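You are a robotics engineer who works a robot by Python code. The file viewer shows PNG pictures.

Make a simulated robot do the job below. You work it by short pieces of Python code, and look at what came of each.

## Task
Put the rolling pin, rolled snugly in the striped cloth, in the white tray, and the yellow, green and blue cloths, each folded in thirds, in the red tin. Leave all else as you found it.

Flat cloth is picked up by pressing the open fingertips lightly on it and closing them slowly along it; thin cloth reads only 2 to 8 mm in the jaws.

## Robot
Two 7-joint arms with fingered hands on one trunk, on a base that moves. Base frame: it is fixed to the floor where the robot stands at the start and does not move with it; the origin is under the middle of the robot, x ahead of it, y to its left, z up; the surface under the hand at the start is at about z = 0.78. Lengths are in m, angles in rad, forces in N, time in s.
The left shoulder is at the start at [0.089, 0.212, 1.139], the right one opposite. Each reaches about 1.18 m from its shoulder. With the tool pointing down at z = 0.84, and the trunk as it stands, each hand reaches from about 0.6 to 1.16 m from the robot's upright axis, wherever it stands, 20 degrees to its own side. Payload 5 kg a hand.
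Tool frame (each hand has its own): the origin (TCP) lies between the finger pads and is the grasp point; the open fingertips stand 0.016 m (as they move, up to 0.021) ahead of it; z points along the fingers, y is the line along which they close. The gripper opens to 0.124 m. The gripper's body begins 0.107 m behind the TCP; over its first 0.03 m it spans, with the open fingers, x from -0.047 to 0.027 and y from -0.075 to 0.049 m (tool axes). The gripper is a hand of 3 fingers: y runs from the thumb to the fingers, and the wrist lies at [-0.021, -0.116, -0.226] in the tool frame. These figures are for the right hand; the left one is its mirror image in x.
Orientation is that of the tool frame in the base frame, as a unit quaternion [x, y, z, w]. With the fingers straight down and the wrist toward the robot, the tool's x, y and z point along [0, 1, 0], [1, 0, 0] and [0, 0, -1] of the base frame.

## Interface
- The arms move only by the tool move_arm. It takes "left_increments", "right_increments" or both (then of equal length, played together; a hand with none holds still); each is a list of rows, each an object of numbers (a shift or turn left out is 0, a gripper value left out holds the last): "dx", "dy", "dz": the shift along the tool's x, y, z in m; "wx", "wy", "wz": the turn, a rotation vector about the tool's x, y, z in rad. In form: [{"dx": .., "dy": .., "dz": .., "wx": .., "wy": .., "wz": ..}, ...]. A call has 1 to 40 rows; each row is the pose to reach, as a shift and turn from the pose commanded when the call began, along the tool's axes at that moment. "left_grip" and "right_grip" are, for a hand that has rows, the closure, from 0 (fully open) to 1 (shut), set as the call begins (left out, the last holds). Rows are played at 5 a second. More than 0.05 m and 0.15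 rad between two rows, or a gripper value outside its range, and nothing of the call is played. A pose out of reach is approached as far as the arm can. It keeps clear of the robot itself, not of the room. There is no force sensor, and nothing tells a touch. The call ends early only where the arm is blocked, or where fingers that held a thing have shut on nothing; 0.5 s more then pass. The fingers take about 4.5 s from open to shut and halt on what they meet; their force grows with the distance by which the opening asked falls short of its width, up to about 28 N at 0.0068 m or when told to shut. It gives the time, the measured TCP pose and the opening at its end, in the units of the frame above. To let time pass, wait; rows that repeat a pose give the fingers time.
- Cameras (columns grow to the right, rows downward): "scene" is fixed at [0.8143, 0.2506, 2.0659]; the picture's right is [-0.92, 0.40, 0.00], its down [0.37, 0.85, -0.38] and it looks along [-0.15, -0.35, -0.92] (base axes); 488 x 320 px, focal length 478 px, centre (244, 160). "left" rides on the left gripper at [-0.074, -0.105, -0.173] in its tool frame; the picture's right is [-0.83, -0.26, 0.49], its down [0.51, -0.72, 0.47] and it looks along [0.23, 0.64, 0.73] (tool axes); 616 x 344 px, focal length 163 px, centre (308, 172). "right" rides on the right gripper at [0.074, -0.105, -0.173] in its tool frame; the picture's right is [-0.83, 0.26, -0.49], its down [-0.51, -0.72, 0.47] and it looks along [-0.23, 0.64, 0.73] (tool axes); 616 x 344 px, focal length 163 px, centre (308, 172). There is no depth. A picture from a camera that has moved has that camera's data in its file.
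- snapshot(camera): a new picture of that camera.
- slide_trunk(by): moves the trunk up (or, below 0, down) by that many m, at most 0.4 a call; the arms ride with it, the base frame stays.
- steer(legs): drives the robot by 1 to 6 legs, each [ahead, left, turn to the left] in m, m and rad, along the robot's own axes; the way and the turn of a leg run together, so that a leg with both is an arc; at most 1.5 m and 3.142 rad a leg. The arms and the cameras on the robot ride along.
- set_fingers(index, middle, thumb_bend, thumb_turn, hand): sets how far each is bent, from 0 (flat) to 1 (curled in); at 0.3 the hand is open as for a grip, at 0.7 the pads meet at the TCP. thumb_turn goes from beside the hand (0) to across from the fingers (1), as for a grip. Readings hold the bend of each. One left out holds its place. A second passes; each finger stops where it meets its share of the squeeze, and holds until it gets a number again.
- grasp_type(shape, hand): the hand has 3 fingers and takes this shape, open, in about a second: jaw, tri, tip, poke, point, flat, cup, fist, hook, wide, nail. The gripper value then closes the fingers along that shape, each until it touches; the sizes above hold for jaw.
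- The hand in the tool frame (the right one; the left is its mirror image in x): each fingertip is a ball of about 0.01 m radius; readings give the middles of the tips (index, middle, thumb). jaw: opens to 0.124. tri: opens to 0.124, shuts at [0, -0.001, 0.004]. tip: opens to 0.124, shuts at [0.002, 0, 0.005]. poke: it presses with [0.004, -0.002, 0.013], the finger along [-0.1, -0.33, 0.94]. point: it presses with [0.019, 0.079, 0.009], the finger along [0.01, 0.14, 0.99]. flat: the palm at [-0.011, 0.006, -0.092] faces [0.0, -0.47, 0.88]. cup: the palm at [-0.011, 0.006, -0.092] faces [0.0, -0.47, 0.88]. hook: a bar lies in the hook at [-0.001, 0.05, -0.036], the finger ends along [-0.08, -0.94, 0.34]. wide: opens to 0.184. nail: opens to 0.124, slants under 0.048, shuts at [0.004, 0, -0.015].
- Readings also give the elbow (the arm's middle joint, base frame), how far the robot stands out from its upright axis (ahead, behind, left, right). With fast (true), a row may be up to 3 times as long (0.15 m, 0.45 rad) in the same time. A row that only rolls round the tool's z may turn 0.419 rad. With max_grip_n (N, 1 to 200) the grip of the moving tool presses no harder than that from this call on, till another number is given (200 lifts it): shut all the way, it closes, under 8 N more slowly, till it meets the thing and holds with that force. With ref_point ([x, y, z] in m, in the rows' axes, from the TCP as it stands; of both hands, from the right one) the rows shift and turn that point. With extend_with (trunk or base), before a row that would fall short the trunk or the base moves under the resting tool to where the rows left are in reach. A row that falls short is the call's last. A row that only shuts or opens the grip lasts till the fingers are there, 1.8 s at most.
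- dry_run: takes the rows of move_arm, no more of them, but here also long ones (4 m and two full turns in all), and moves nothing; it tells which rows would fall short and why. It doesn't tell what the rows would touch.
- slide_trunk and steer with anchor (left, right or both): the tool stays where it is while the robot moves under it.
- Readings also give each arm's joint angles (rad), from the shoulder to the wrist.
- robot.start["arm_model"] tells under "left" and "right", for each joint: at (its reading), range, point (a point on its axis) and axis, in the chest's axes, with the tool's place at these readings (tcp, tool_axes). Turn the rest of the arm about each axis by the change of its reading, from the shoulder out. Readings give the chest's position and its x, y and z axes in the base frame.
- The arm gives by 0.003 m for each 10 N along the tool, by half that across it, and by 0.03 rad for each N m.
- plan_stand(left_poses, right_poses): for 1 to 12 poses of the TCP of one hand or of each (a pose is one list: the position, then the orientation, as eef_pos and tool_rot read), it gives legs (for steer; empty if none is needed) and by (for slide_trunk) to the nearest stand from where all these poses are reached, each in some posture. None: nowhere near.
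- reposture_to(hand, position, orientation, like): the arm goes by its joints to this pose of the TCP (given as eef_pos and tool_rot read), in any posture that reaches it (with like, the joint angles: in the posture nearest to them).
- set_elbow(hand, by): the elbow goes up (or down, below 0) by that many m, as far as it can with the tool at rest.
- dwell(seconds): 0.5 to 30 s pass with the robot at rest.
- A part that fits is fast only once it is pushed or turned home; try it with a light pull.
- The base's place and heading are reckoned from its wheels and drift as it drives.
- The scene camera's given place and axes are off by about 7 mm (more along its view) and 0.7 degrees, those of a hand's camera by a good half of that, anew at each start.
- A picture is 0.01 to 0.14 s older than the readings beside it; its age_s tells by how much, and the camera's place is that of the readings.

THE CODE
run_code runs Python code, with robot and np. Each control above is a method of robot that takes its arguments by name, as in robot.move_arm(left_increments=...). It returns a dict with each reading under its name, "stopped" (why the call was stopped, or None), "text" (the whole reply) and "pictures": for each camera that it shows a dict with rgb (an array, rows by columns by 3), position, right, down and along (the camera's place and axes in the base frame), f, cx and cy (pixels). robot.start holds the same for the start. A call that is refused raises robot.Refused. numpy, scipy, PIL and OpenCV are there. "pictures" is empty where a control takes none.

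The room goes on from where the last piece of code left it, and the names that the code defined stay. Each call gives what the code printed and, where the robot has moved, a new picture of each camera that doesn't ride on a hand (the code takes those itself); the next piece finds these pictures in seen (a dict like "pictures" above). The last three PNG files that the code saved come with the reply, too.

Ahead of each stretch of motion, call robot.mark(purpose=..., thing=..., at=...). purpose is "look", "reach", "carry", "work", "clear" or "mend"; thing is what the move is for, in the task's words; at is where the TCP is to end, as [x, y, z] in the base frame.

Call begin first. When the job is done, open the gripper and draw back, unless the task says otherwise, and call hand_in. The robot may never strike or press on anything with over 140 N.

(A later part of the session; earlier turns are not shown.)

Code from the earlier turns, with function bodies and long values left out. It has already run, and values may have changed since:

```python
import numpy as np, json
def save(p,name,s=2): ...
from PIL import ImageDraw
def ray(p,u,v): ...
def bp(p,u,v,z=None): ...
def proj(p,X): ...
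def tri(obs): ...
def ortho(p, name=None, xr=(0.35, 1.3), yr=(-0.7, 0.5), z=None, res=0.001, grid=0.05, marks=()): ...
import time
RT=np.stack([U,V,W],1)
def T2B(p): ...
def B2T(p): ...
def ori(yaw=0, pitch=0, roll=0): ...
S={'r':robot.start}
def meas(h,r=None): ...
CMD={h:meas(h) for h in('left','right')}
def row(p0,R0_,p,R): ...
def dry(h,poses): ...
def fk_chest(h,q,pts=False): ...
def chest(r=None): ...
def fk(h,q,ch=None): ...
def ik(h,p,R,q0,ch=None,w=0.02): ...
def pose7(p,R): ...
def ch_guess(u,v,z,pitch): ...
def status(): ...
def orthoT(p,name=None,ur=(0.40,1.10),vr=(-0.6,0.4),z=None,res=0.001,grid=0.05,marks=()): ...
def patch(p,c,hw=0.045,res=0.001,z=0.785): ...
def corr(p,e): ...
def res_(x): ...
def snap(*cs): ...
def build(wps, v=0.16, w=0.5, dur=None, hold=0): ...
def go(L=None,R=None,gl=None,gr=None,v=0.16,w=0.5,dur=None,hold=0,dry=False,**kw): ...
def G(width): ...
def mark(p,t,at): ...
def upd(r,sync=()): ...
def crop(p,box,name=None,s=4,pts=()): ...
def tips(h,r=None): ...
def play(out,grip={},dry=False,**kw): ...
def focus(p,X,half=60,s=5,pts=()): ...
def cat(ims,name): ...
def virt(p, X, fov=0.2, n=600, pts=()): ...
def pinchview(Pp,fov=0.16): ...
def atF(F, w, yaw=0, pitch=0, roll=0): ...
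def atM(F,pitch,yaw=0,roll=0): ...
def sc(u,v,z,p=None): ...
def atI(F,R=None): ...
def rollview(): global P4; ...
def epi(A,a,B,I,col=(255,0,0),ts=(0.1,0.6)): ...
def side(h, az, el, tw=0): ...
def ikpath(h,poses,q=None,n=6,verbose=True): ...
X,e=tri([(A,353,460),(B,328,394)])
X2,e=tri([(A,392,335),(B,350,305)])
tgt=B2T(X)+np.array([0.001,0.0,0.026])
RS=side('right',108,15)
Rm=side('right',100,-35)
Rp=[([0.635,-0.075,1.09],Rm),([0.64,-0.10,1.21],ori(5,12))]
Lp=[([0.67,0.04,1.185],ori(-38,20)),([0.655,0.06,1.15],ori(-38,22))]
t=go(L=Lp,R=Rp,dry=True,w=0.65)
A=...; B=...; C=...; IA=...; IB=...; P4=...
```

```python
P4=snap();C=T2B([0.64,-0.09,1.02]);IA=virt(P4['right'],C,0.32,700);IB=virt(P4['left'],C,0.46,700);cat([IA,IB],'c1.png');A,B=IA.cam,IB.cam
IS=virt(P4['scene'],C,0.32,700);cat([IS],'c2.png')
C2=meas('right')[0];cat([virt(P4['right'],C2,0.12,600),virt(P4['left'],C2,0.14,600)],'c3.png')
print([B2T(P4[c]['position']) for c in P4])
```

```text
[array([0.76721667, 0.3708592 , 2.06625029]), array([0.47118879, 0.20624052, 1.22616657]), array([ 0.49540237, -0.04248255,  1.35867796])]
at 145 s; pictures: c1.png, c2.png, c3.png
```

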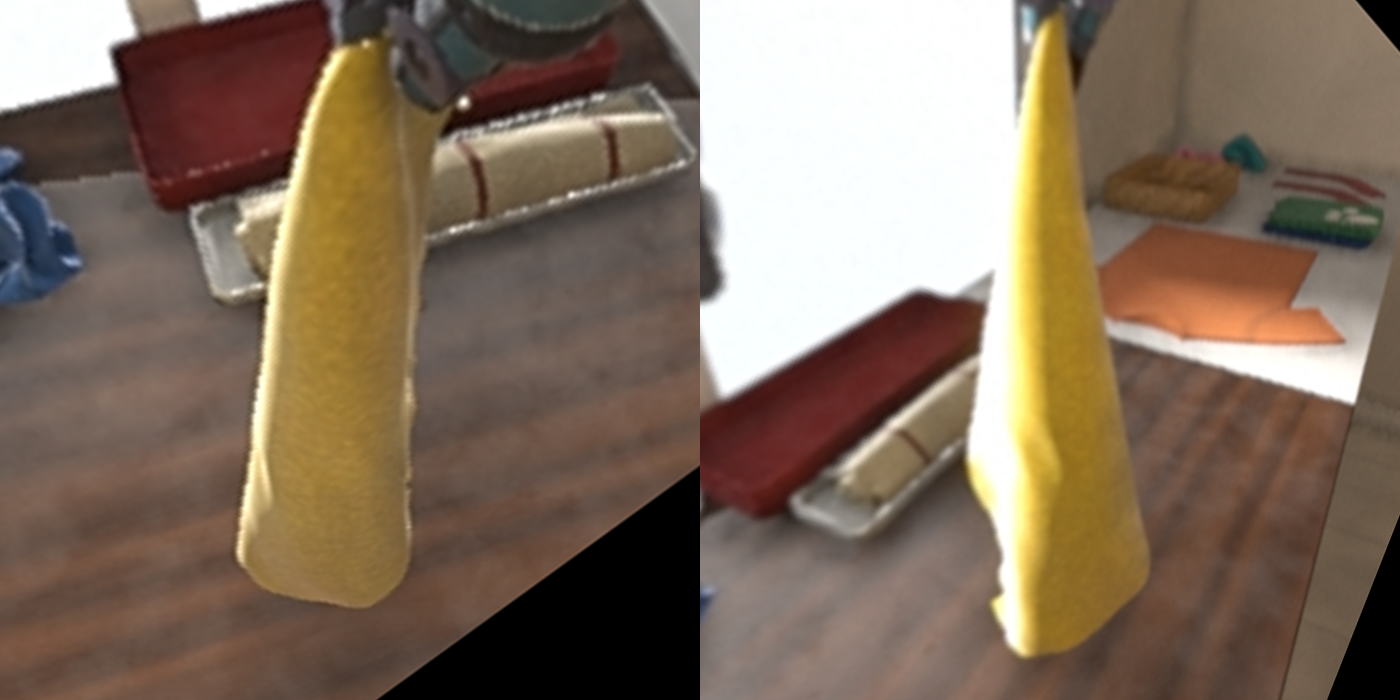

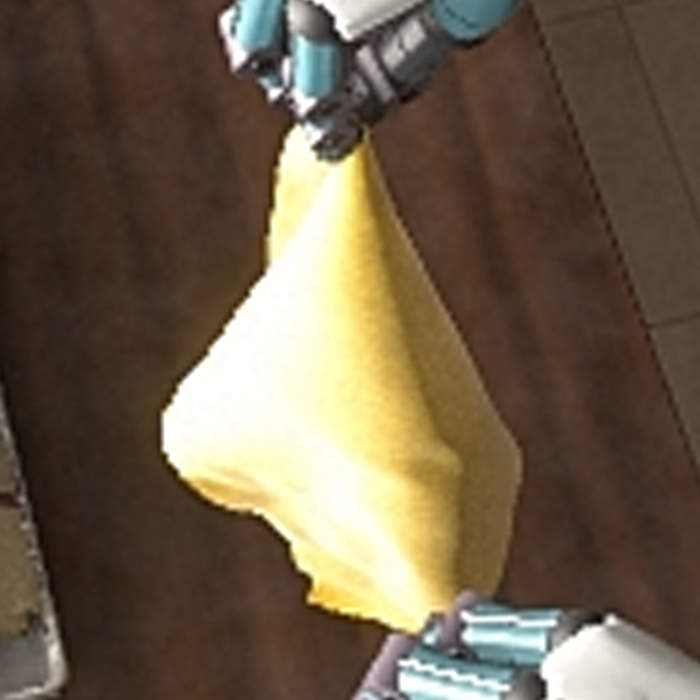

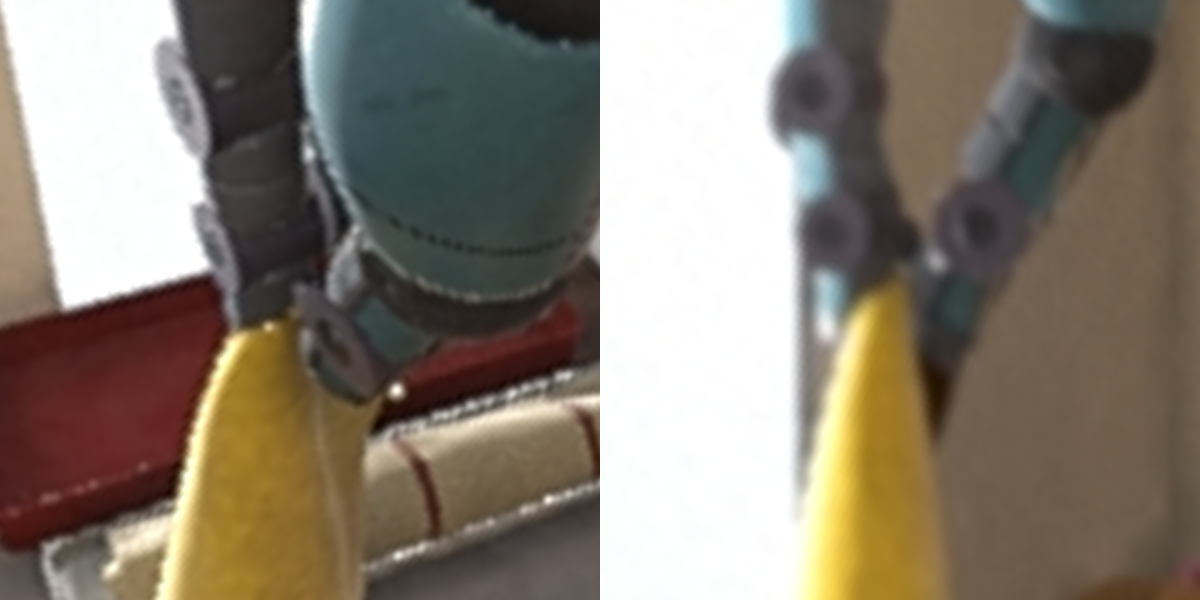

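```python
mark('reach','yellow cloth',[0.68,-0.06,0.96])
Rp=[([0.64,-0.10,1.22],ori(95,10))];Lp=[([0.68,0.07,0.97],side('left',-100,0))]
t=go(L=Lp,R=Rp,dry=True,w=0.6)
if 'every row' in t:
    go(L=Lp,R=Rp,w=0.6,hold=3);status()
    time.sleep(1.5)
    P4=snap();C=T2B([0.64,-0.10,1.03]);IA=virt(P4['right'],C,0.34,700);IB=virt(P4['left'],C,0.46,700);cat([IA,IB],'c1.png');A,B=IA.cam,IB.cam
    IS=virt(P4['scene'],C,0.32,700);cat([IS],'c2.png')
```

```text
14 rows: every row is in reach
left T [0.6808 0.0712 0.9695] err(T) [ 0.8  1.2 -0.5] rot err [-0.001 -0.004  0.003] w 0.0541 q [0.806, 0.44, -0.023, 1.578, 1.847, -1.093, 0.365] elbow [0.176 0.312 0.837]
right T [ 0.6401 -0.1005  1.2202] err(T) [ 0.1 -0.5  0.2] rot err [-0.004  0.    -0.004] w 0.0 q [1.916, 0.543, -0.958, 1.56, 1.944, -1.447, -0.613] elbow [ 0.42  -0.538  1.2  ]
t 148.4
at 149 s; pictures: scene, c1.png, c2.png
```

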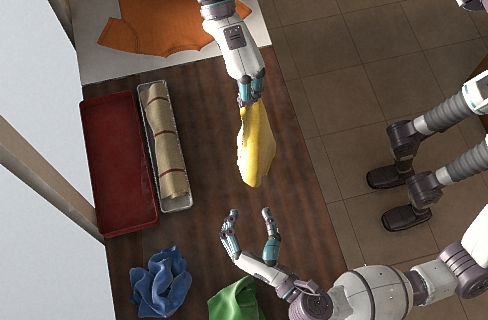

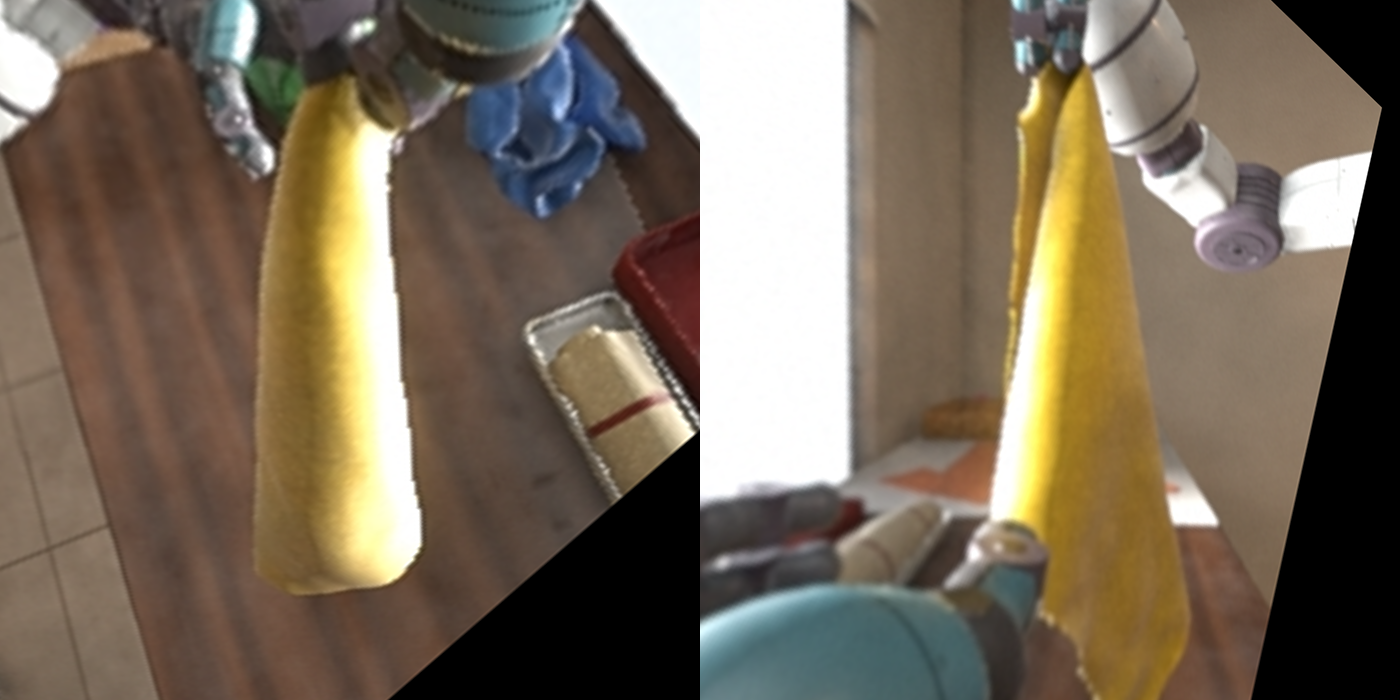

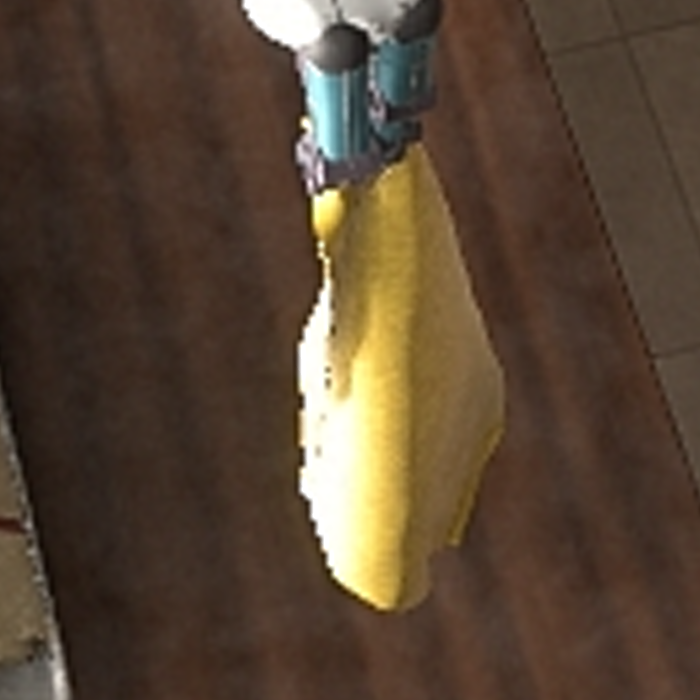

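```python
P4=snap();IA=virt(P4['right'],C,0.34,700);IB=virt(P4['left'],C,0.46,700);cat([IA,IB],'c1.png');A,B=IA.cam,IB.cam
for y_,p_ in[(140,0),(165,-10),(180,-15)]:
    ikpath('right',[([0.62,-0.10,1.22],ori(y_,p_))]);go(R=[([0.62,-0.10,1.22],ori(y_,p_))],dry=True)
for y_ in(95,60,45):
    ikpath('right',[([0.64,-0.10,1.22],ori(y_,10,-55))]);print(np.round(RT.T@ori(y_,10,-55),2))
```

```text
right [ 2.    0.33 -1.01  1.33  2.08 -1.95 -1.21] 0.0 0.0 elb [ 0.46 -0.44  1.23] wr [ 0.72 -0.16  1.45]
9 rows: every row is in reach
right [ 2.24  0.34 -1.37  1.34  2.18 -1.96 -1.68] 0.0 0.0 elb [ 0.45 -0.44  1.33] wr [ 0.7  -0.1   1.46]
13 rows: every row is in reach
right [ 2.32  0.34 -1.47  1.4   2.16 -1.96 -1.94] 0.0 0.0 elb [ 0.44 -0.44  1.36] wr [ 0.67 -0.08  1.47]
16 rows: every row is in reach
right [ 1.73  0.76 -0.92  2.16  1.09 -0.93 -0.55] 0.0 0.0 elb [ 0.35 -0.63  1.14] wr [ 0.48 -0.25  1.34]
[[-0.58 -0.09  0.81]
 [ 0.09  0.98  0.17]
 [-0.81  0.17 -0.56]]
right [ 1.95  0.59 -1.19  2.23  0.53 -1.49  0.17] 0.0 0.0 elb [ 0.41 -0.56  1.21] wr [ 0.42 -0.13  1.34]
[[-0.43  0.49  0.76]
 [ 0.41  0.85 -0.32]
 [-0.81  0.17 -0.56]]
right [ 2.06  0.49 -1.32  2.17  0.48 -1.74  0.38] 0.0 0.0 elb [ 0.44 -0.51  1.25] wr [ 0.42 -0.08  1.34]
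[[-0.3   0.7   0.65]
 [ 0.51  0.7  -0.51]
 [-0.81  0.17 -0.56]]
at 149 s; pictures: scene, c1.png
```

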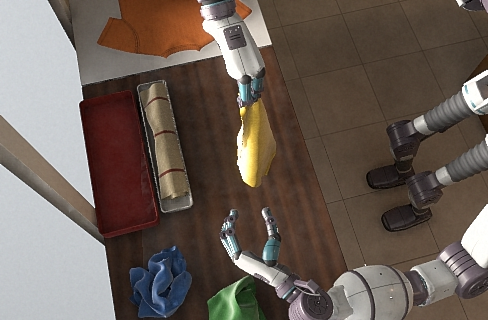

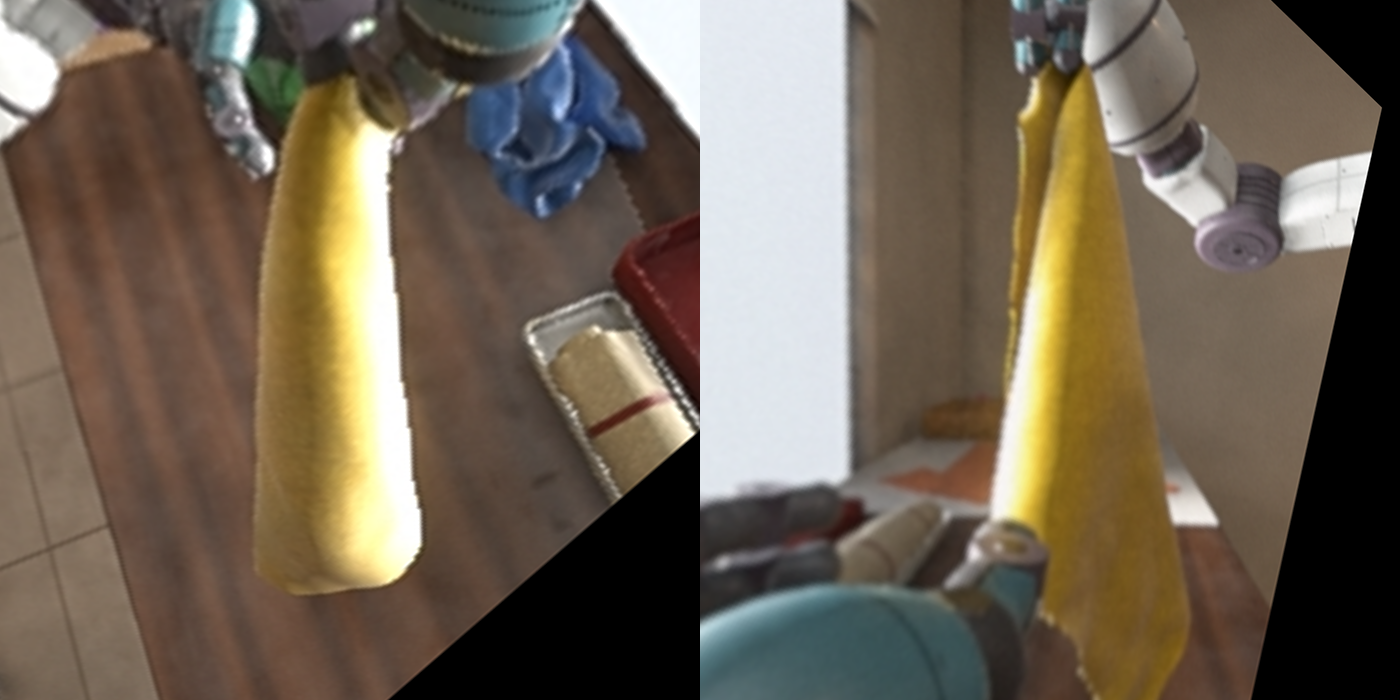

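```python
Rp=[([0.64,-0.10,1.22],ori(168,-10))];Lp=[([0.68,0.07,0.925],side('left',-100,0))]
t=go(L=Lp,R=Rp,dry=True,w=0.55)
if 'every row' in t:
    go(L=Lp,R=Rp,w=0.55,hold=3);status()
    time.sleep(2)
    P4=snap();C=T2B([0.64,-0.10,1.03]);IA=virt(P4['right'],C,0.34,700);IB=virt(P4['left'],C,0.46,700);cat([IA,IB],'c1.png');A,B=IA.cam,IB.cam
    IS=virt(P4['scene'],C,0.32,700);cat([IS],'c2.png')
```

```text
12 rows: every row is in reach
left T [0.6811 0.0712 0.9242] err(T) [ 1.1  1.2 -0.8] rot err [-0.001 -0.004  0.003] w 0.0541 q [0.784, 0.41, -0.019, 1.508, 1.862, -1.11, 0.267] elbow [0.169 0.299 0.829]
right T [ 0.6401 -0.1007  1.2196] err(T) [ 0.1 -0.7 -0.4] rot err [-0.003 -0.001  0.001] w 0.0 q [2.306, 0.312, -1.492, 1.262, 2.231, -1.946, -1.819] elbow [ 0.447 -0.429  1.358]
t 152.0
at 153 s; pictures: scene, c1.png, c2.png
```

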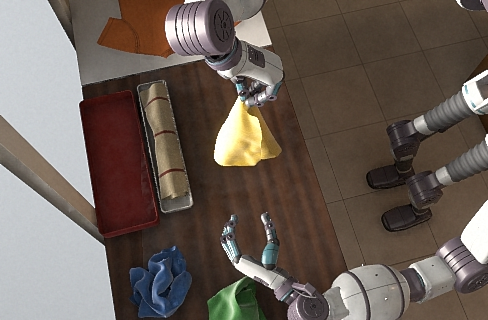

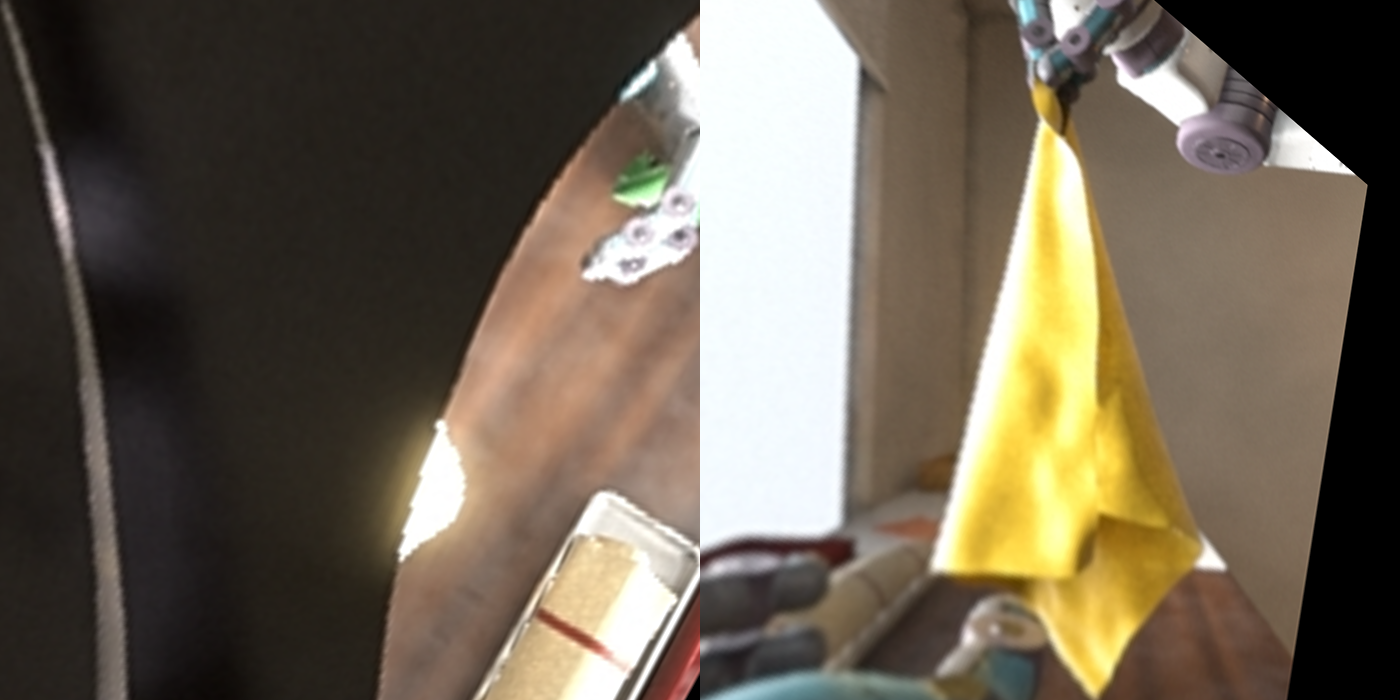

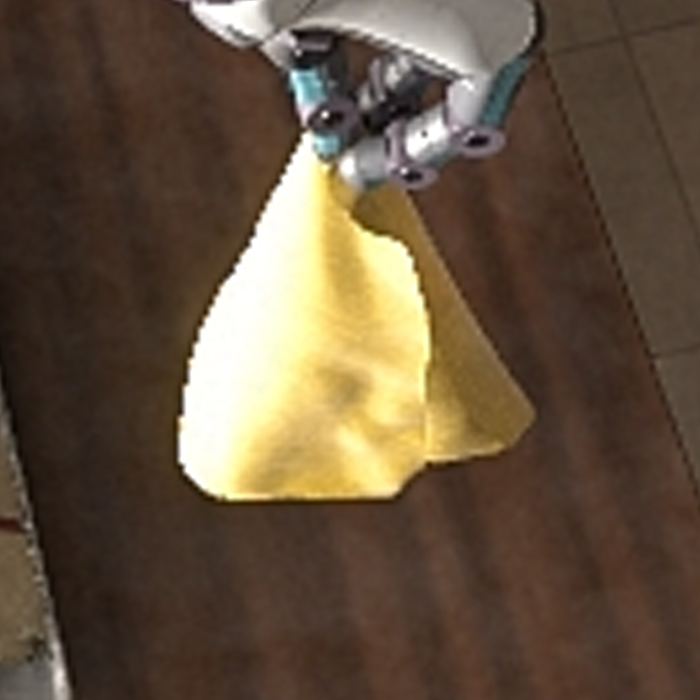

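```python
P4=snap();C=T2B([0.63,-0.08,0.95]);IB=virt(P4['left'],C,0.22,700);IS=virt(P4['scene'],C,0.22,700);B=IB.cam;Sx=IS.cam
cat([IB,IS],'c1.png')
```

```text
at 153 s; pictures: c1.png
```

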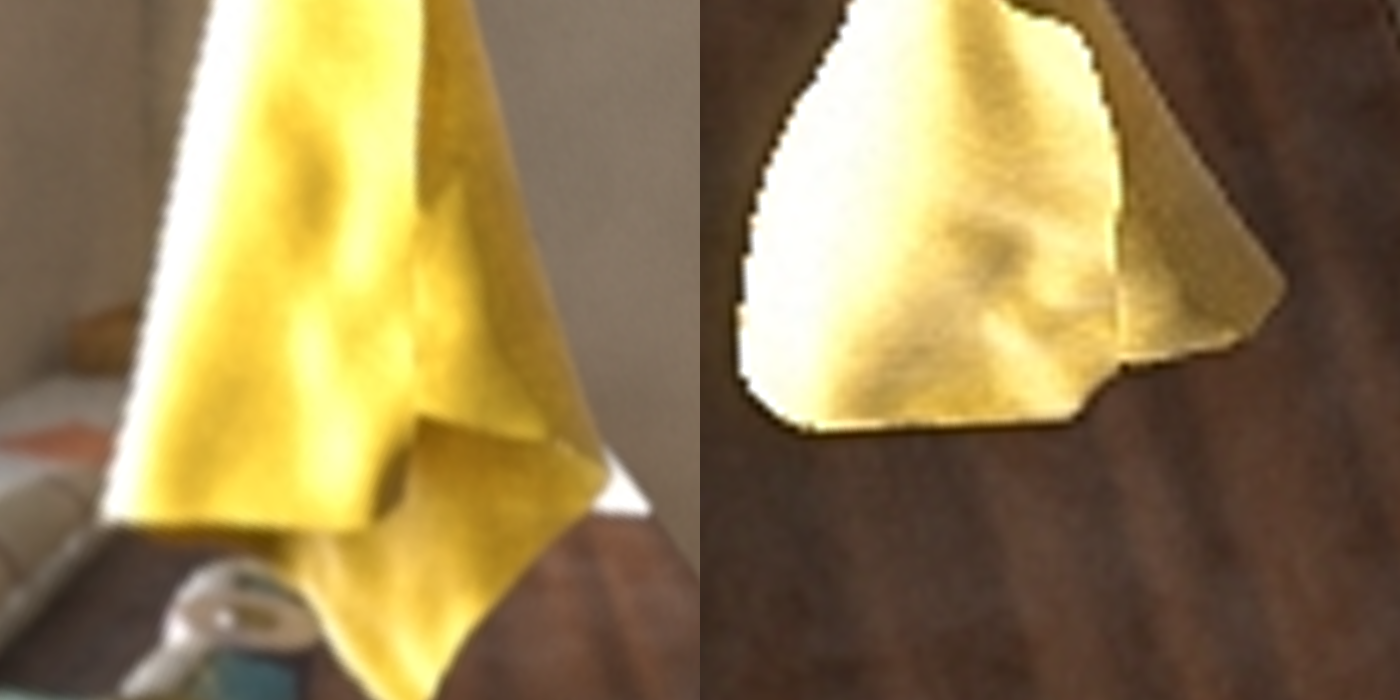

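```python
for n,a,b in[('crease bottom',(365,526),(372,421)),('crease top',(412,440),(420,352)),('left end',(125,522),(105,430)),('edge up',(416,200),(420,210)),('rear',(560,445),(540,343)),('rear lobe',(608,470),(585,290))]:
    X,e=tri([(B,*a),(Sx,*b)]);print(n,np.round(B2T(X),4),np.round(e,4))
for az in(-20,-35,-50):
    ikpath('left',[([0.62,-0.02,0.97],side('left',az,0)),([0.55,0.05,1.1],ori(0,10))]);go(L=[([0.62,-0.02,0.97],side('left',az,0))],dry=True)
```

```text
crease bottom [ 0.6243 -0.0761  0.8944] [0.0007 0.0007]
crease top [ 0.6077 -0.0842  0.921 ] [0.0027 0.0027]
left end [ 0.7085 -0.1013  0.8868] [0.0009 0.0009]
edge up [ 0.6059 -0.0987  0.9975] [0.004 0.004]
rear [ 0.5658 -0.0761  0.9212] [0.0013 0.0013]
rear lobe [ 0.5457 -0.0945  0.9093] [0.0007 0.0007]
left [ 0.3  -0.35 -0.18  2.17 -0.94 -0.5   2.04] 0.0 0.0 elb [-0.05 -0.06  0.79] wr [ 0.37 -0.05  0.95]
left [ 1.34  0.68 -0.55  2.4   0.64 -1.96  0.92] 0.0 0.0 elb [0.31 0.39 1.01] wr [0.4  0.07 1.3 ]
14 rows: every row is in reach
left [ 0.31 -0.35 -0.02  2.21 -0.02 -0.47  1.24] 0.0 0.0 elb [-0.04 -0.05  0.79] wr [0.37 0.01 0.95]
left [ 1.34  0.68 -0.55  2.4   0.64 -1.96  0.92] 0.0 0.0 elb [0.31 0.39 1.01] wr [0.4  0.07 1.3 ]
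12 rows: every row is in reach
left [ 0.38 -0.24  0.08  2.2   0.53 -0.65  0.89] 0.0 0.0 elb [-0.01 -0.    0.77] wr [0.39 0.08 0.95]
left [ 1.34  0.68 -0.55  2.4   0.64 -1.96  0.92] 0.0 0.0 elb [0.31 0.39 1.01] wr [0.4  0.07 1.3 ]
9 rows: every row is in reach
at 153 s; pictures: scene
```

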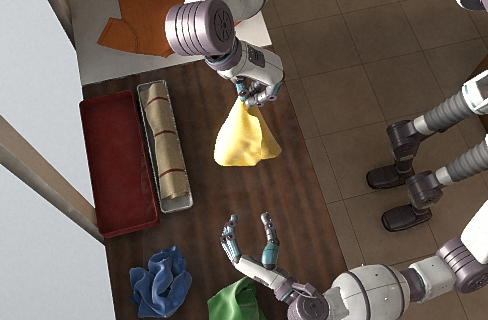

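```python
LS=side('left',-80,22)
cor=np.array([0.64+0.011,-0.09+0.031,0.895+0.08])
pre=cor+np.array([0,0,0.015])-RT.T@LS[:,2]*0.075
ikpath('left',[(pre,LS),(cor+[0,0,0.015],LS)]);ikpath('right',[([0.64,-0.09,1.30],ori(90,10))])
Rp=[([0.64,-0.09,1.30],ori(90,10))];Lp=[(pre,LS)]
t=go(L=Lp,R=Rp,dry=True,w=0.55)
if 'every row' in t:
    go(L=Lp,R=Rp,w=0.55,hold=3,gl=G(0.05));status()
    time.sleep(2)
    P4=snap();C=T2B(cor+[0,0,0.02]);IB=virt(P4['left'],C,0.22,700);IS=virt(P4['scene'],C,0.22,700);B=IB.cam;Sx=IS.cam
    cat([IB,IS],'c1.png');cat([virt(P4['right'],C,0.3,700)],'c2.png')
```

```text
left [ 0.52  0.13  0.06  1.82  1.83 -0.7   0.34] 0.0 0.0 elb [0.06 0.17 0.76] wr [0.49 0.19 0.86]
left [ 0.56  0.09 -0.05  1.85  1.69 -0.6   0.43] 0.0 0.0 elb [0.08 0.15 0.76] wr [0.5  0.12 0.89]
right [ 2.39  0.62 -1.52  1.52  2.34 -1.17 -0.67] 0.0 0.0 elb [ 0.38 -0.56  1.38] wr [ 0.66 -0.24  1.5 ]
13 rows: every row is in reach
left T [0.6398 0.0113 0.9613] err(T) [ 0.8  1.8 -0.6] rot err [-0.002 -0.003 -0.002] w 0.0512 q [0.52, 0.222, -0.014, 1.817, 1.937, -0.606, 0.291] elbow [0.057 0.214 0.77 ]
right T [ 0.6396 -0.0904  1.3002] err(T) [-0.4 -0.4  0.2] rot err [-0.002  0.001 -0.001] w 0.0 q [2.398, 0.618, -1.517, 1.515, 2.342, -1.171, -0.674] elbow [ 0.382 -0.564  1.377]
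t 156.0
at 157 s; pictures: scene, c1.png, c2.png
```

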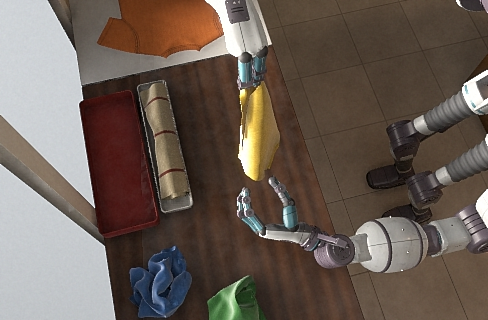

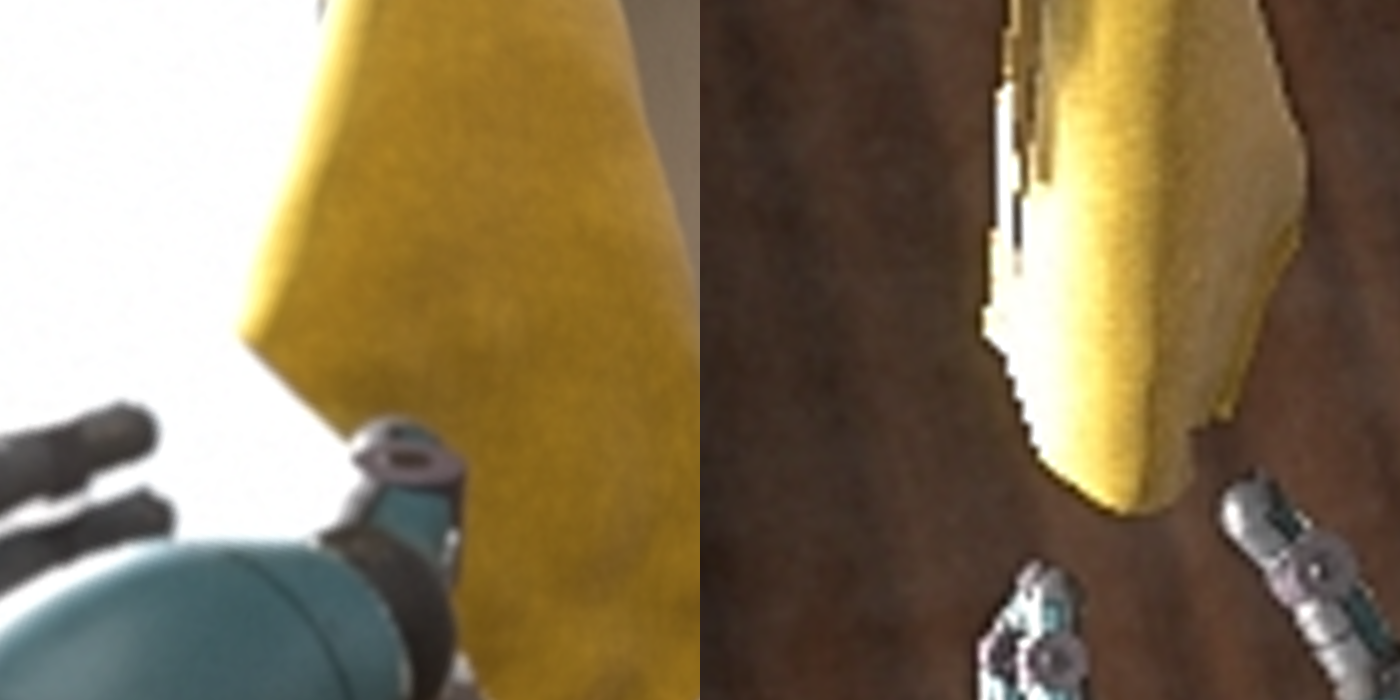

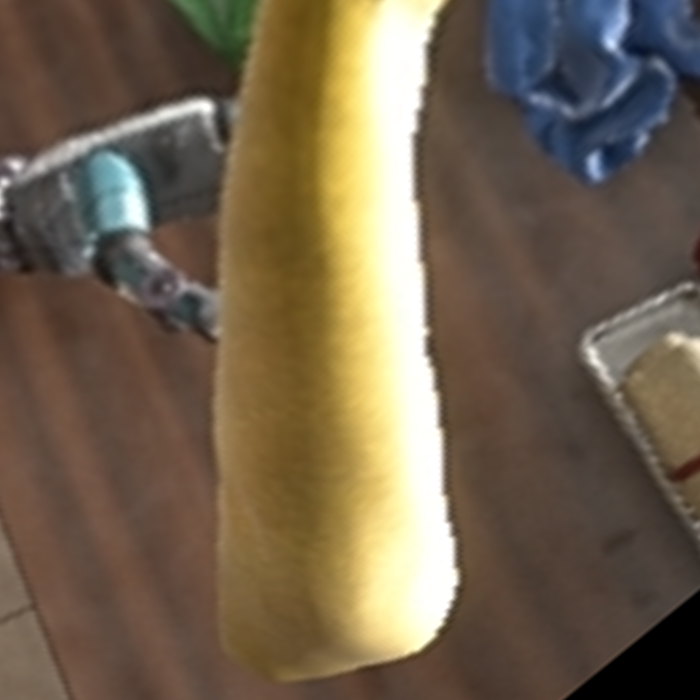

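```python
print(np.round(B2T(bp(Sx,283,325,0.975)),4),np.round(B2T(bp(Sx,292,235,0.97)),4),np.round(B2T(bp(Sx,305,355,1.0)),4))
X,e=tri([(B,240,335),(Sx,335,460)]);print(np.round(B2T(X),4),e)
X,e=tri([(B,300,390),(Sx,440,515)]);print(np.round(B2T(X),4),e)
IB=virt(P4['left'],C,0.36,700);IS=virt(P4['scene'],C,0.22,700)
for a,col in[((283,325),(255,0,0)),((335,460),(0,255,0)),((440,515),(0,0,255)),((490,470),(255,0,255)),((528,418),(0,255,255))]:
    epi(IS.cam,a,IB.cam,IB,col,ts=(1.0,1.4));ImageDraw.Draw(IS).ellipse([a[0]-3,a[1]-3,a[0]+3,a[1]+3],outline=col)
cat([IB,IS],'c1.png');print([np.round(B2T(t),3) for t in tips('left')])
```

```text
[ 0.6673 -0.081   0.975 ] [ 0.6559 -0.1131  0.97  ] [ 0.6656 -0.059   1.    ]
[ 0.6657 -0.0235  0.9969] [0.0005254856060683432, 0.0005254856060683175]
[ 0.6348 -0.0057  0.978 ] [0.0020392271753450005, 0.002039227175344997]
[array([0.673, 0.016, 0.971]), array([0.677, 0.008, 0.948]), array([0.606, 0.003, 0.962])]
at 157 s; pictures: c1.png
```

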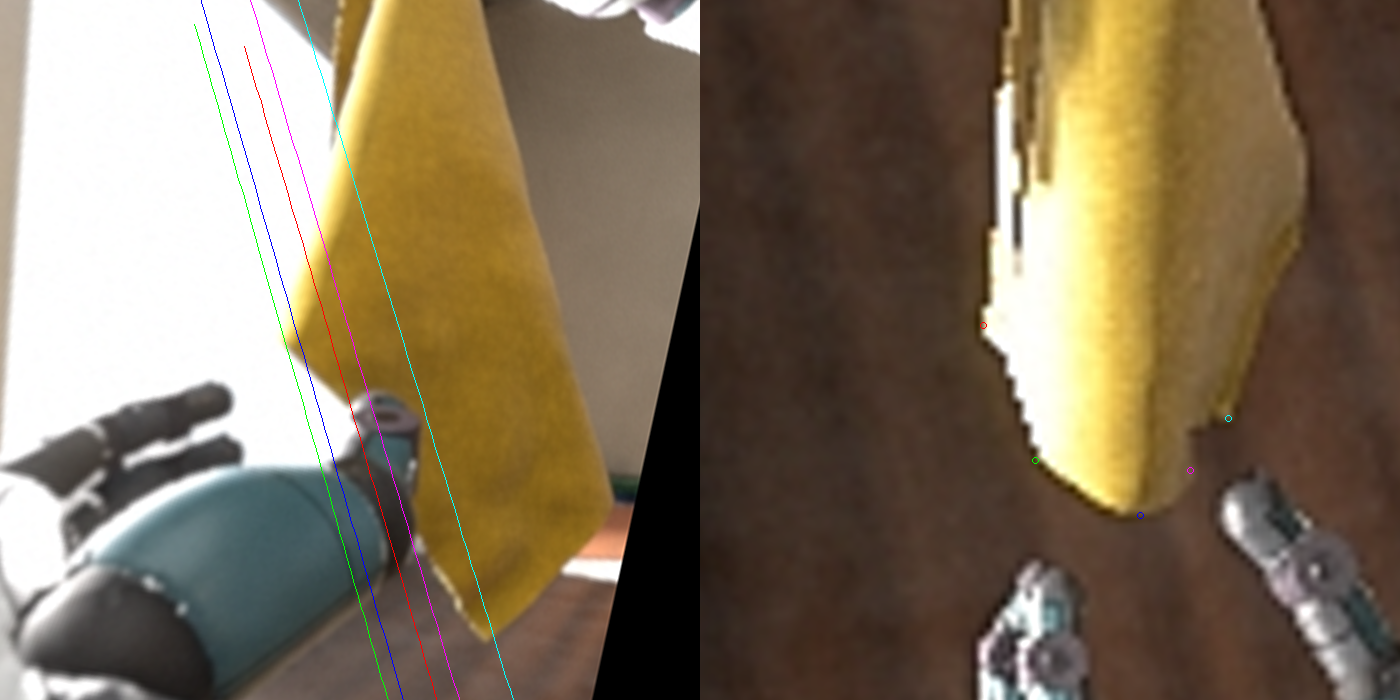

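```python
LS=side('left',-115,28);tgt=np.array([0.665,-0.087,0.988]);zt=RT.T@LS[:,2]
ikpath('left',[(tgt-zt*0.09,LS),(tgt,LS)])
Lp=[(tgt-zt*0.10,side('left',-105,26)),(tgt-zt*0.04,LS)]
t=go(L=Lp,dry=True)
if 'every row' in t:
    go(L=Lp,v=0.08,w=0.45,hold=1);status()
    P4=snap();C=T2B(tgt);IB=virt(P4['left'],C,0.2,700,pts=[C]);IS=virt(P4['scene'],C,0.2,700,pts=[C]);B=IB.cam;Sx=IS.cam
    cat([IB,IS],'c1.png')
```

```text
left [ 0.91  0.23 -0.12  1.22  2.21 -1.26  0.25] 0.0 0.0 elb [0.23 0.21 0.83] wr [0.67 0.21 0.82]
left [ 0.85  0.19 -0.18  1.44  2.15 -1.1   0.35] 0.0 0.0 elb [0.2  0.19 0.81] wr [0.64 0.13 0.86]
7 rows: every row is in reach
STOPPED: stopped in row 3 (left hand): the arm was blocked; the commanded pose is now the measured one
left T [0.6528 0.0073 0.9576] err(T) [0. 0. 0.] rot err [0. 0. 0.] w 0.0512 q [0.586, 0.223, -0.017, 1.716, 2.007, -0.726, 0.265] elbow [0.088 0.215 0.775]
right T [ 0.6378 -0.0902  1.301 ] err(T) [-2.2 -0.2  1. ] rot err [-0.002 -0.001 -0.001] w 0.0 q [2.396, 0.618, -1.518, 1.515, 2.342, -1.171, -0.674] elbow [ 0.382 -0.564  1.377]
t 157.8
at 158 s; pictures: scene, c1.png
```

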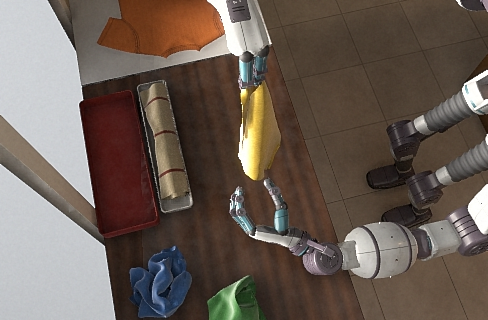

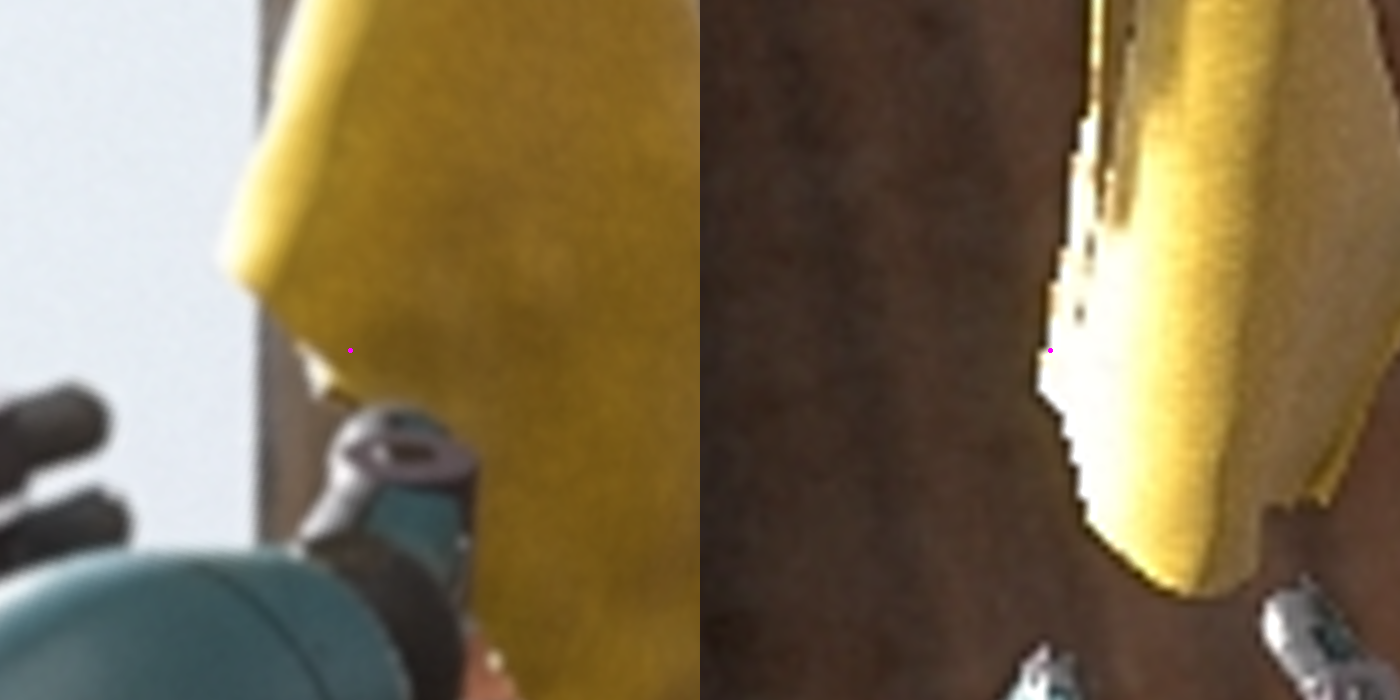

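```python
print(S['r']['text'][-500:])
def clear_table(h,q):
    PP=[B2T(x) for x in fk(h,q)[2]];out=[]
    for a,b in((PP[1],PP[3]),(PP[3],PP[5]),(PP[5],PP[6])):
        X=a+(b-a)*np.linspace(0,1,30)[:,None]
        du=np.maximum(0.448-X[:,0],0);dz=np.maximum(np.maximum(X[:,2]-0.783,0.75-X[:,2]),0)
        d=np.hypot(du,dz);out.append((round(float(d.min()),3),np.round(X[d.argmin()],2)))
    return out
q=np.array(S['r']['left_joint angles']);print(clear_table('left',q),[np.round(B2T(x),3) for x in fk('left',q)[2]])
cat([virt(P4['scene'],T2B([0.45,0.17,0.82]),0.6,900)],'c1.png');save(P4['right'],'right.png')
```

```text
18, -1.518, 1.515, 2.342, -1.171, -0.674]
right_elbow: [0.292, -0.6149, 1.3771]
left joints allow a turn about the tool's z of: [2.793, -3.142]
trunk travel left (down, up): [-0.43, 0.134]
robot x, y, heading: [-0.087, -0.0885, -0.159]
stands out: [0.8, 0.26, 0.4, 0.54]
chest position: [-0.0348, -0.0967, 1.245]
chest axes: [[0.8766, -0.1412, -0.4601], [0.1591, 0.9873, 0.0001], [0.4542, -0.0733, 0.8879]]
stopped in row 3 (left hand): the arm was blocked; the commanded pose is now the measured one
[(0.362, array([0.09, 0.22, 0.78])), (0.053, array([0.43, 0.2 , 0.83])), (0.066, array([0.52, 0.2 , 0.85]))] [array([-1.000e-03,  2.700e-02,  1.236e+00]), array([-0.   ,  0.111,  1.236]), array([0.015, 0.142, 1.097]), array([0.086, 0.215, 0.776]), array([0.232, 0.215, 0.776]), array([0.523, 0.198, 0.849]), array([0.559, 0.16 , 0.866])]
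at 158 s; pictures: c1.png, right.png
```

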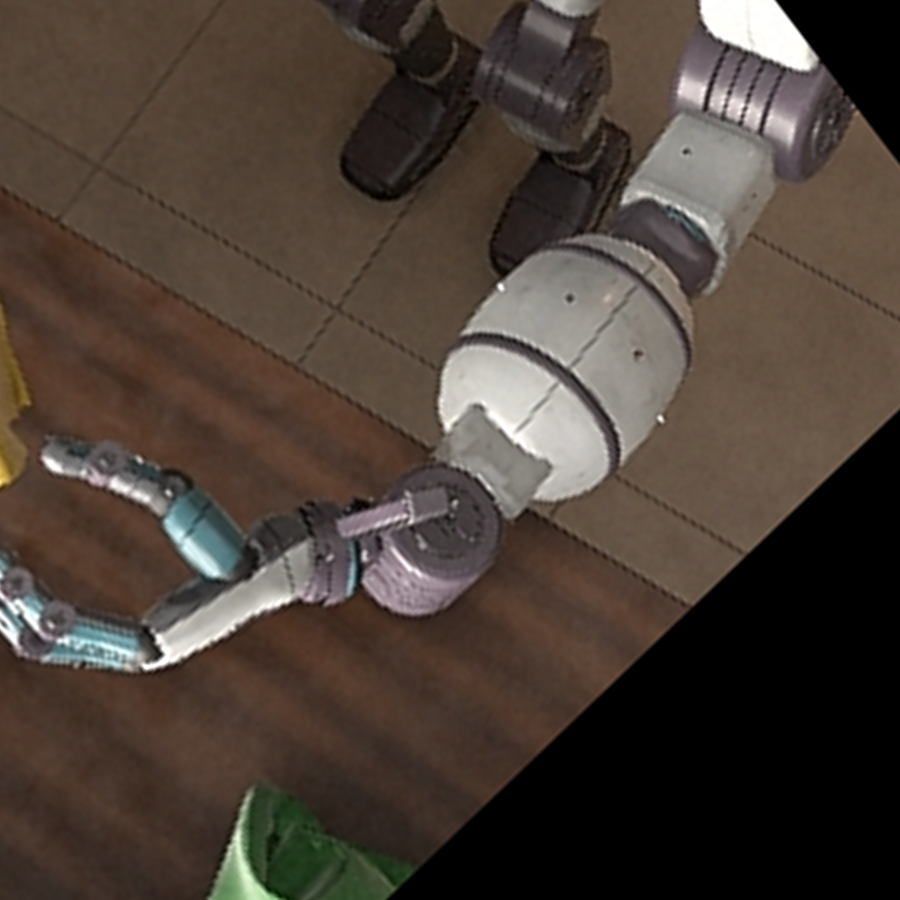

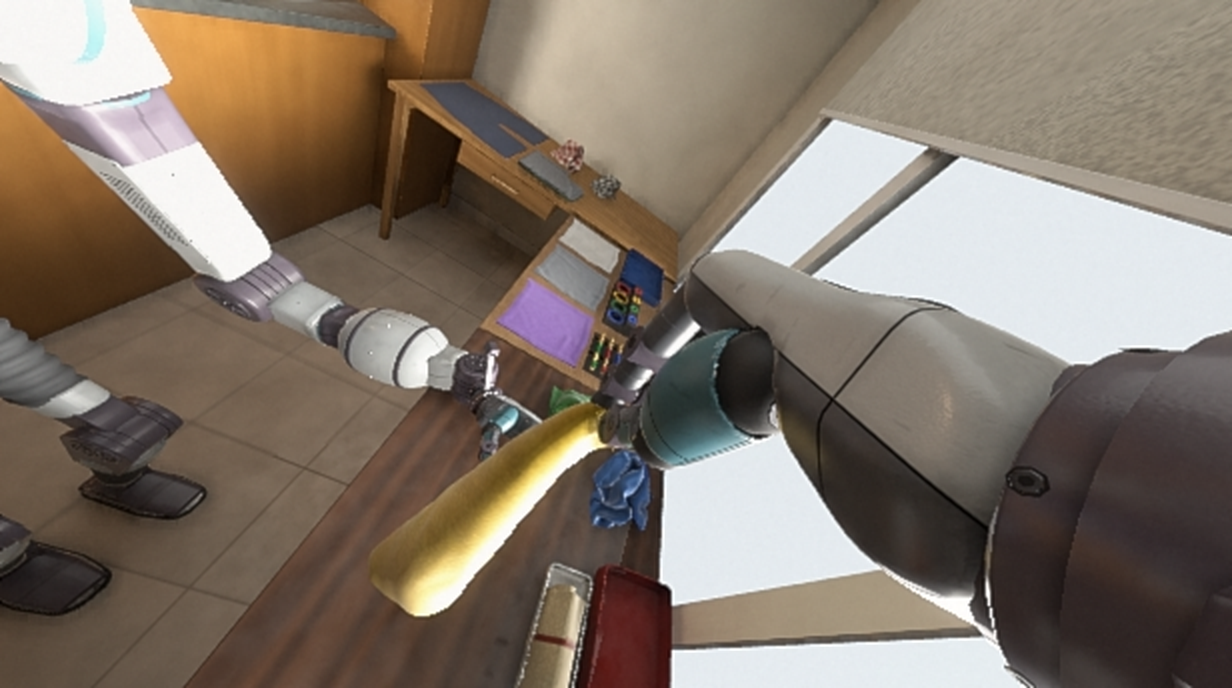

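```python
def armclear(h,q):
    p,R,PP=fk(h,q);PP=[B2T(x) for x in PP];el,wr=PP[3],PP[5]
    sp=[(el,0.07),(wr,0.068)]+[(PP[4]+(wr-PP[4])*t,r_) for t,r_ in((0.1,0.05),(0.3,0.075),(0.45,0.082),(0.6,0.078),(0.8,0.05))]
    sp.append((B2T(p+R@np.array([0.074*(1 if h=='right' else -1),-0.105,-0.173])),0.025))
    m=9
    for X,r_ in sp:
        du=max(0.448-X[0],0);dz=max(X[2]-0.783,0.75-X[2],0);m=min(m,np.hypot(du,dz)-r_)
    return m
def check(out):
    ok=True
    for h in out:
        q=np.array(S['r'][h+'_joint angles']);m=9;worst=0
        L=out[h]
        for p,R in L[::2]+[L[-1]]:
            q,e,er=ik(h,p,R,q);m=min(m,armclear(h,q));worst=max(worst,e)
        print('  %s clearance %.3f ik err %.3f q_end'%(h,m,worst),np.round(q,2));ok&=m>0.02
    return ok
def do(L=None,R=None,gl=None,gr=None,v=0.16,w=0.5,dur=None,hold=0,test=False,**kw):
    wps={h:x for h,x in(('left',L),('right',R)) if x is not None};grip={h:x for h,x in(('left',gl),('right',gr)) if x is not None}
    out=build(wps,v,w,dur,hold);t=play(out,dry=True);ok=check(out)
    if test: return
    if 'every row' not in t or not ok: raise RuntimeError('not played')
    r=play(out,grip,**kw)
    if r.get('stopped'): raise RuntimeError('stopped')
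    return r
print(armclear('left',np.array(S['r']['left_joint angles'])))
tgt=np.array([0.665,-0.087,1.088]);LS=side('left',-115,26);zt=RT.T@LS[:,2]
pl,Rl=CMD['left'];mark('mend','yellow cloth',tgt)
Lp=[(B2T(pl)+[0.005,0.012,0.06],Rl),(tgt-zt*0.10,side('left',-102,24)),(tgt-zt*0.045,LS)]
Rp=[([0.64,-0.09,1.37],ori(90,10)),([0.64,-0.09,1.40],ori(90,10)),None]
do(L=Lp,R=Rp,v=0.09,w=0.4,hold=2);status()
P4=snap();C=T2B(tgt);IB=virt(P4['left'],C,0.2,700,pts=[C]);IS=virt(P4['scene'],C,0.2,700,pts=[C]);B=IB.cam;Sx=IS.cam
cat([IB,IS],'c1.png')
```

```text
-0.02263567538292585
13 rows: every row is in reach
  left clearance -0.017 ik err 0.000 q_end [ 0.93  0.28 -0.18  1.5   2.15 -1.07  0.48]
  right clearance 0.534 ik err 0.000 q_end [ 2.5   0.55 -1.48  1.35  2.4  -1.3  -0.65]
Traceback (most recent call last):
  File "code73", line 32, in <module>
    do(L=Lp,R=Rp,v=0.09,w=0.4,hold=2);status()
    ~~^^^^^^^^^^^^^^^^^^^^^^^^^^^^^^^
  File "code73", line 23, in do
    if 'every row' not in t or not ok: raise RuntimeError('not played')
                                       ^^^^^^^^^^^^^^^^^^^^^^^^^^^^^^^^
RuntimeError: not played
at 159 s; pictures: scene
```

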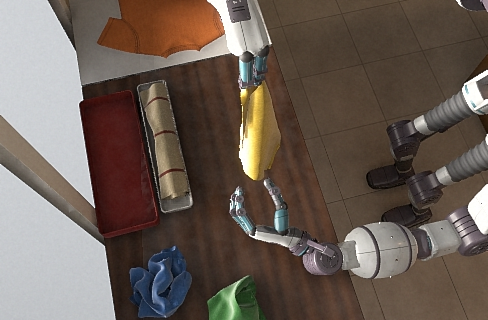

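```python
out=build({'left':Lp,'right':Rp},0.09,0.4,None,2);q=np.array(S['r']['left_joint angles']);cl=[]
for p,R in out['left']:
    q,e,er=ik('left',p,R,q);cl.append(round(armclear('left',q),3))
print(cl)
if min(np.diff(cl[:4]))>0 and cl[-1]>0.03 and min(cl[4:])>0.02:
    play(out);status()
    P4=snap();C=T2B(tgt);IB=virt(P4['left'],C,0.2,700,pts=[C]);IS=virt(P4['scene'],C,0.2,700,pts=[C]);B=IB.cam;Sx=IS.cam
    cat([IB,IS],'c1.png')
```

```text
[np.float64(-0.017), np.float64(-0.008), np.float64(0.003), np.float64(0.012), np.float64(0.014), np.float64(0.005), np.float64(0.009), np.float64(0.01), np.float64(0.015), np.float64(0.02), np.float64(0.023), np.float64(0.023), np.float64(0.023)]
at 159 s; pictures: none, as the robot has not moved
```

```python
tgt=np.array([0.665,-0.087,1.138]);LS=side('left',-112,25);zt=RT.T@LS[:,2]
Lp=[(B2T(pl)+[0.0,0.012,0.08],Rl),(tgt-zt*0.095,side('left',-100,24)),(tgt-zt*0.045,LS)]
Rp=[([0.64,-0.09,1.39],ori(90,10)),([0.64,-0.09,1.45],ori(90,10)),None]
out=build({'left':Lp,'right':Rp},0.09,0.4,None,2);q=np.array(S['r']['left_joint angles']);cl=[]
for p,R in out['left']:
    q,e,er=ik('left',p,R,q);cl.append(round(float(armclear('left',q)),3))
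print(cl);t=play(out,dry=True)
if min(np.diff(cl[:4]))>0 and cl[-1]>0.03 and min(cl[4:])>0.02 and 'every row' in t:
    play(out);status()
    P4=snap();C=T2B(tgt);IB=virt(P4['left'],C,0.2,700,pts=[C]);IS=virt(P4['scene'],C,0.2,700,pts=[C]);B=IB.cam;Sx=IS.cam
    cat([IB,IS],'c1.png')
```

```text
[-0.017, -0.009, 0.002, 0.014, 0.025, 0.033, 0.032, 0.035, 0.038, 0.042, 0.047, 0.053, 0.056, 0.056, 0.056]
15 rows: every row is in reach
left T [ 0.6825 -0.0489  1.1171] err(T) [ 2.2  0.3 -1.9] rot err [ 0.    -0.004 -0.005] w 0.0512 q [0.949, 0.318, -0.19, 1.609, 2.105, -0.958, 0.585] elbow [0.241 0.252 0.845]
right T [ 0.6405 -0.0904  1.45  ] err(T) [ 0.5 -0.4  0. ] rot err [-0.     0.001  0.001] w 0.0 q [2.543, 0.503, -1.452, 1.257, 2.419, -1.379, -0.648] elbow [ 0.379 -0.514  1.446]
t 162.4
at 162 s; pictures: scene, c1.png
```

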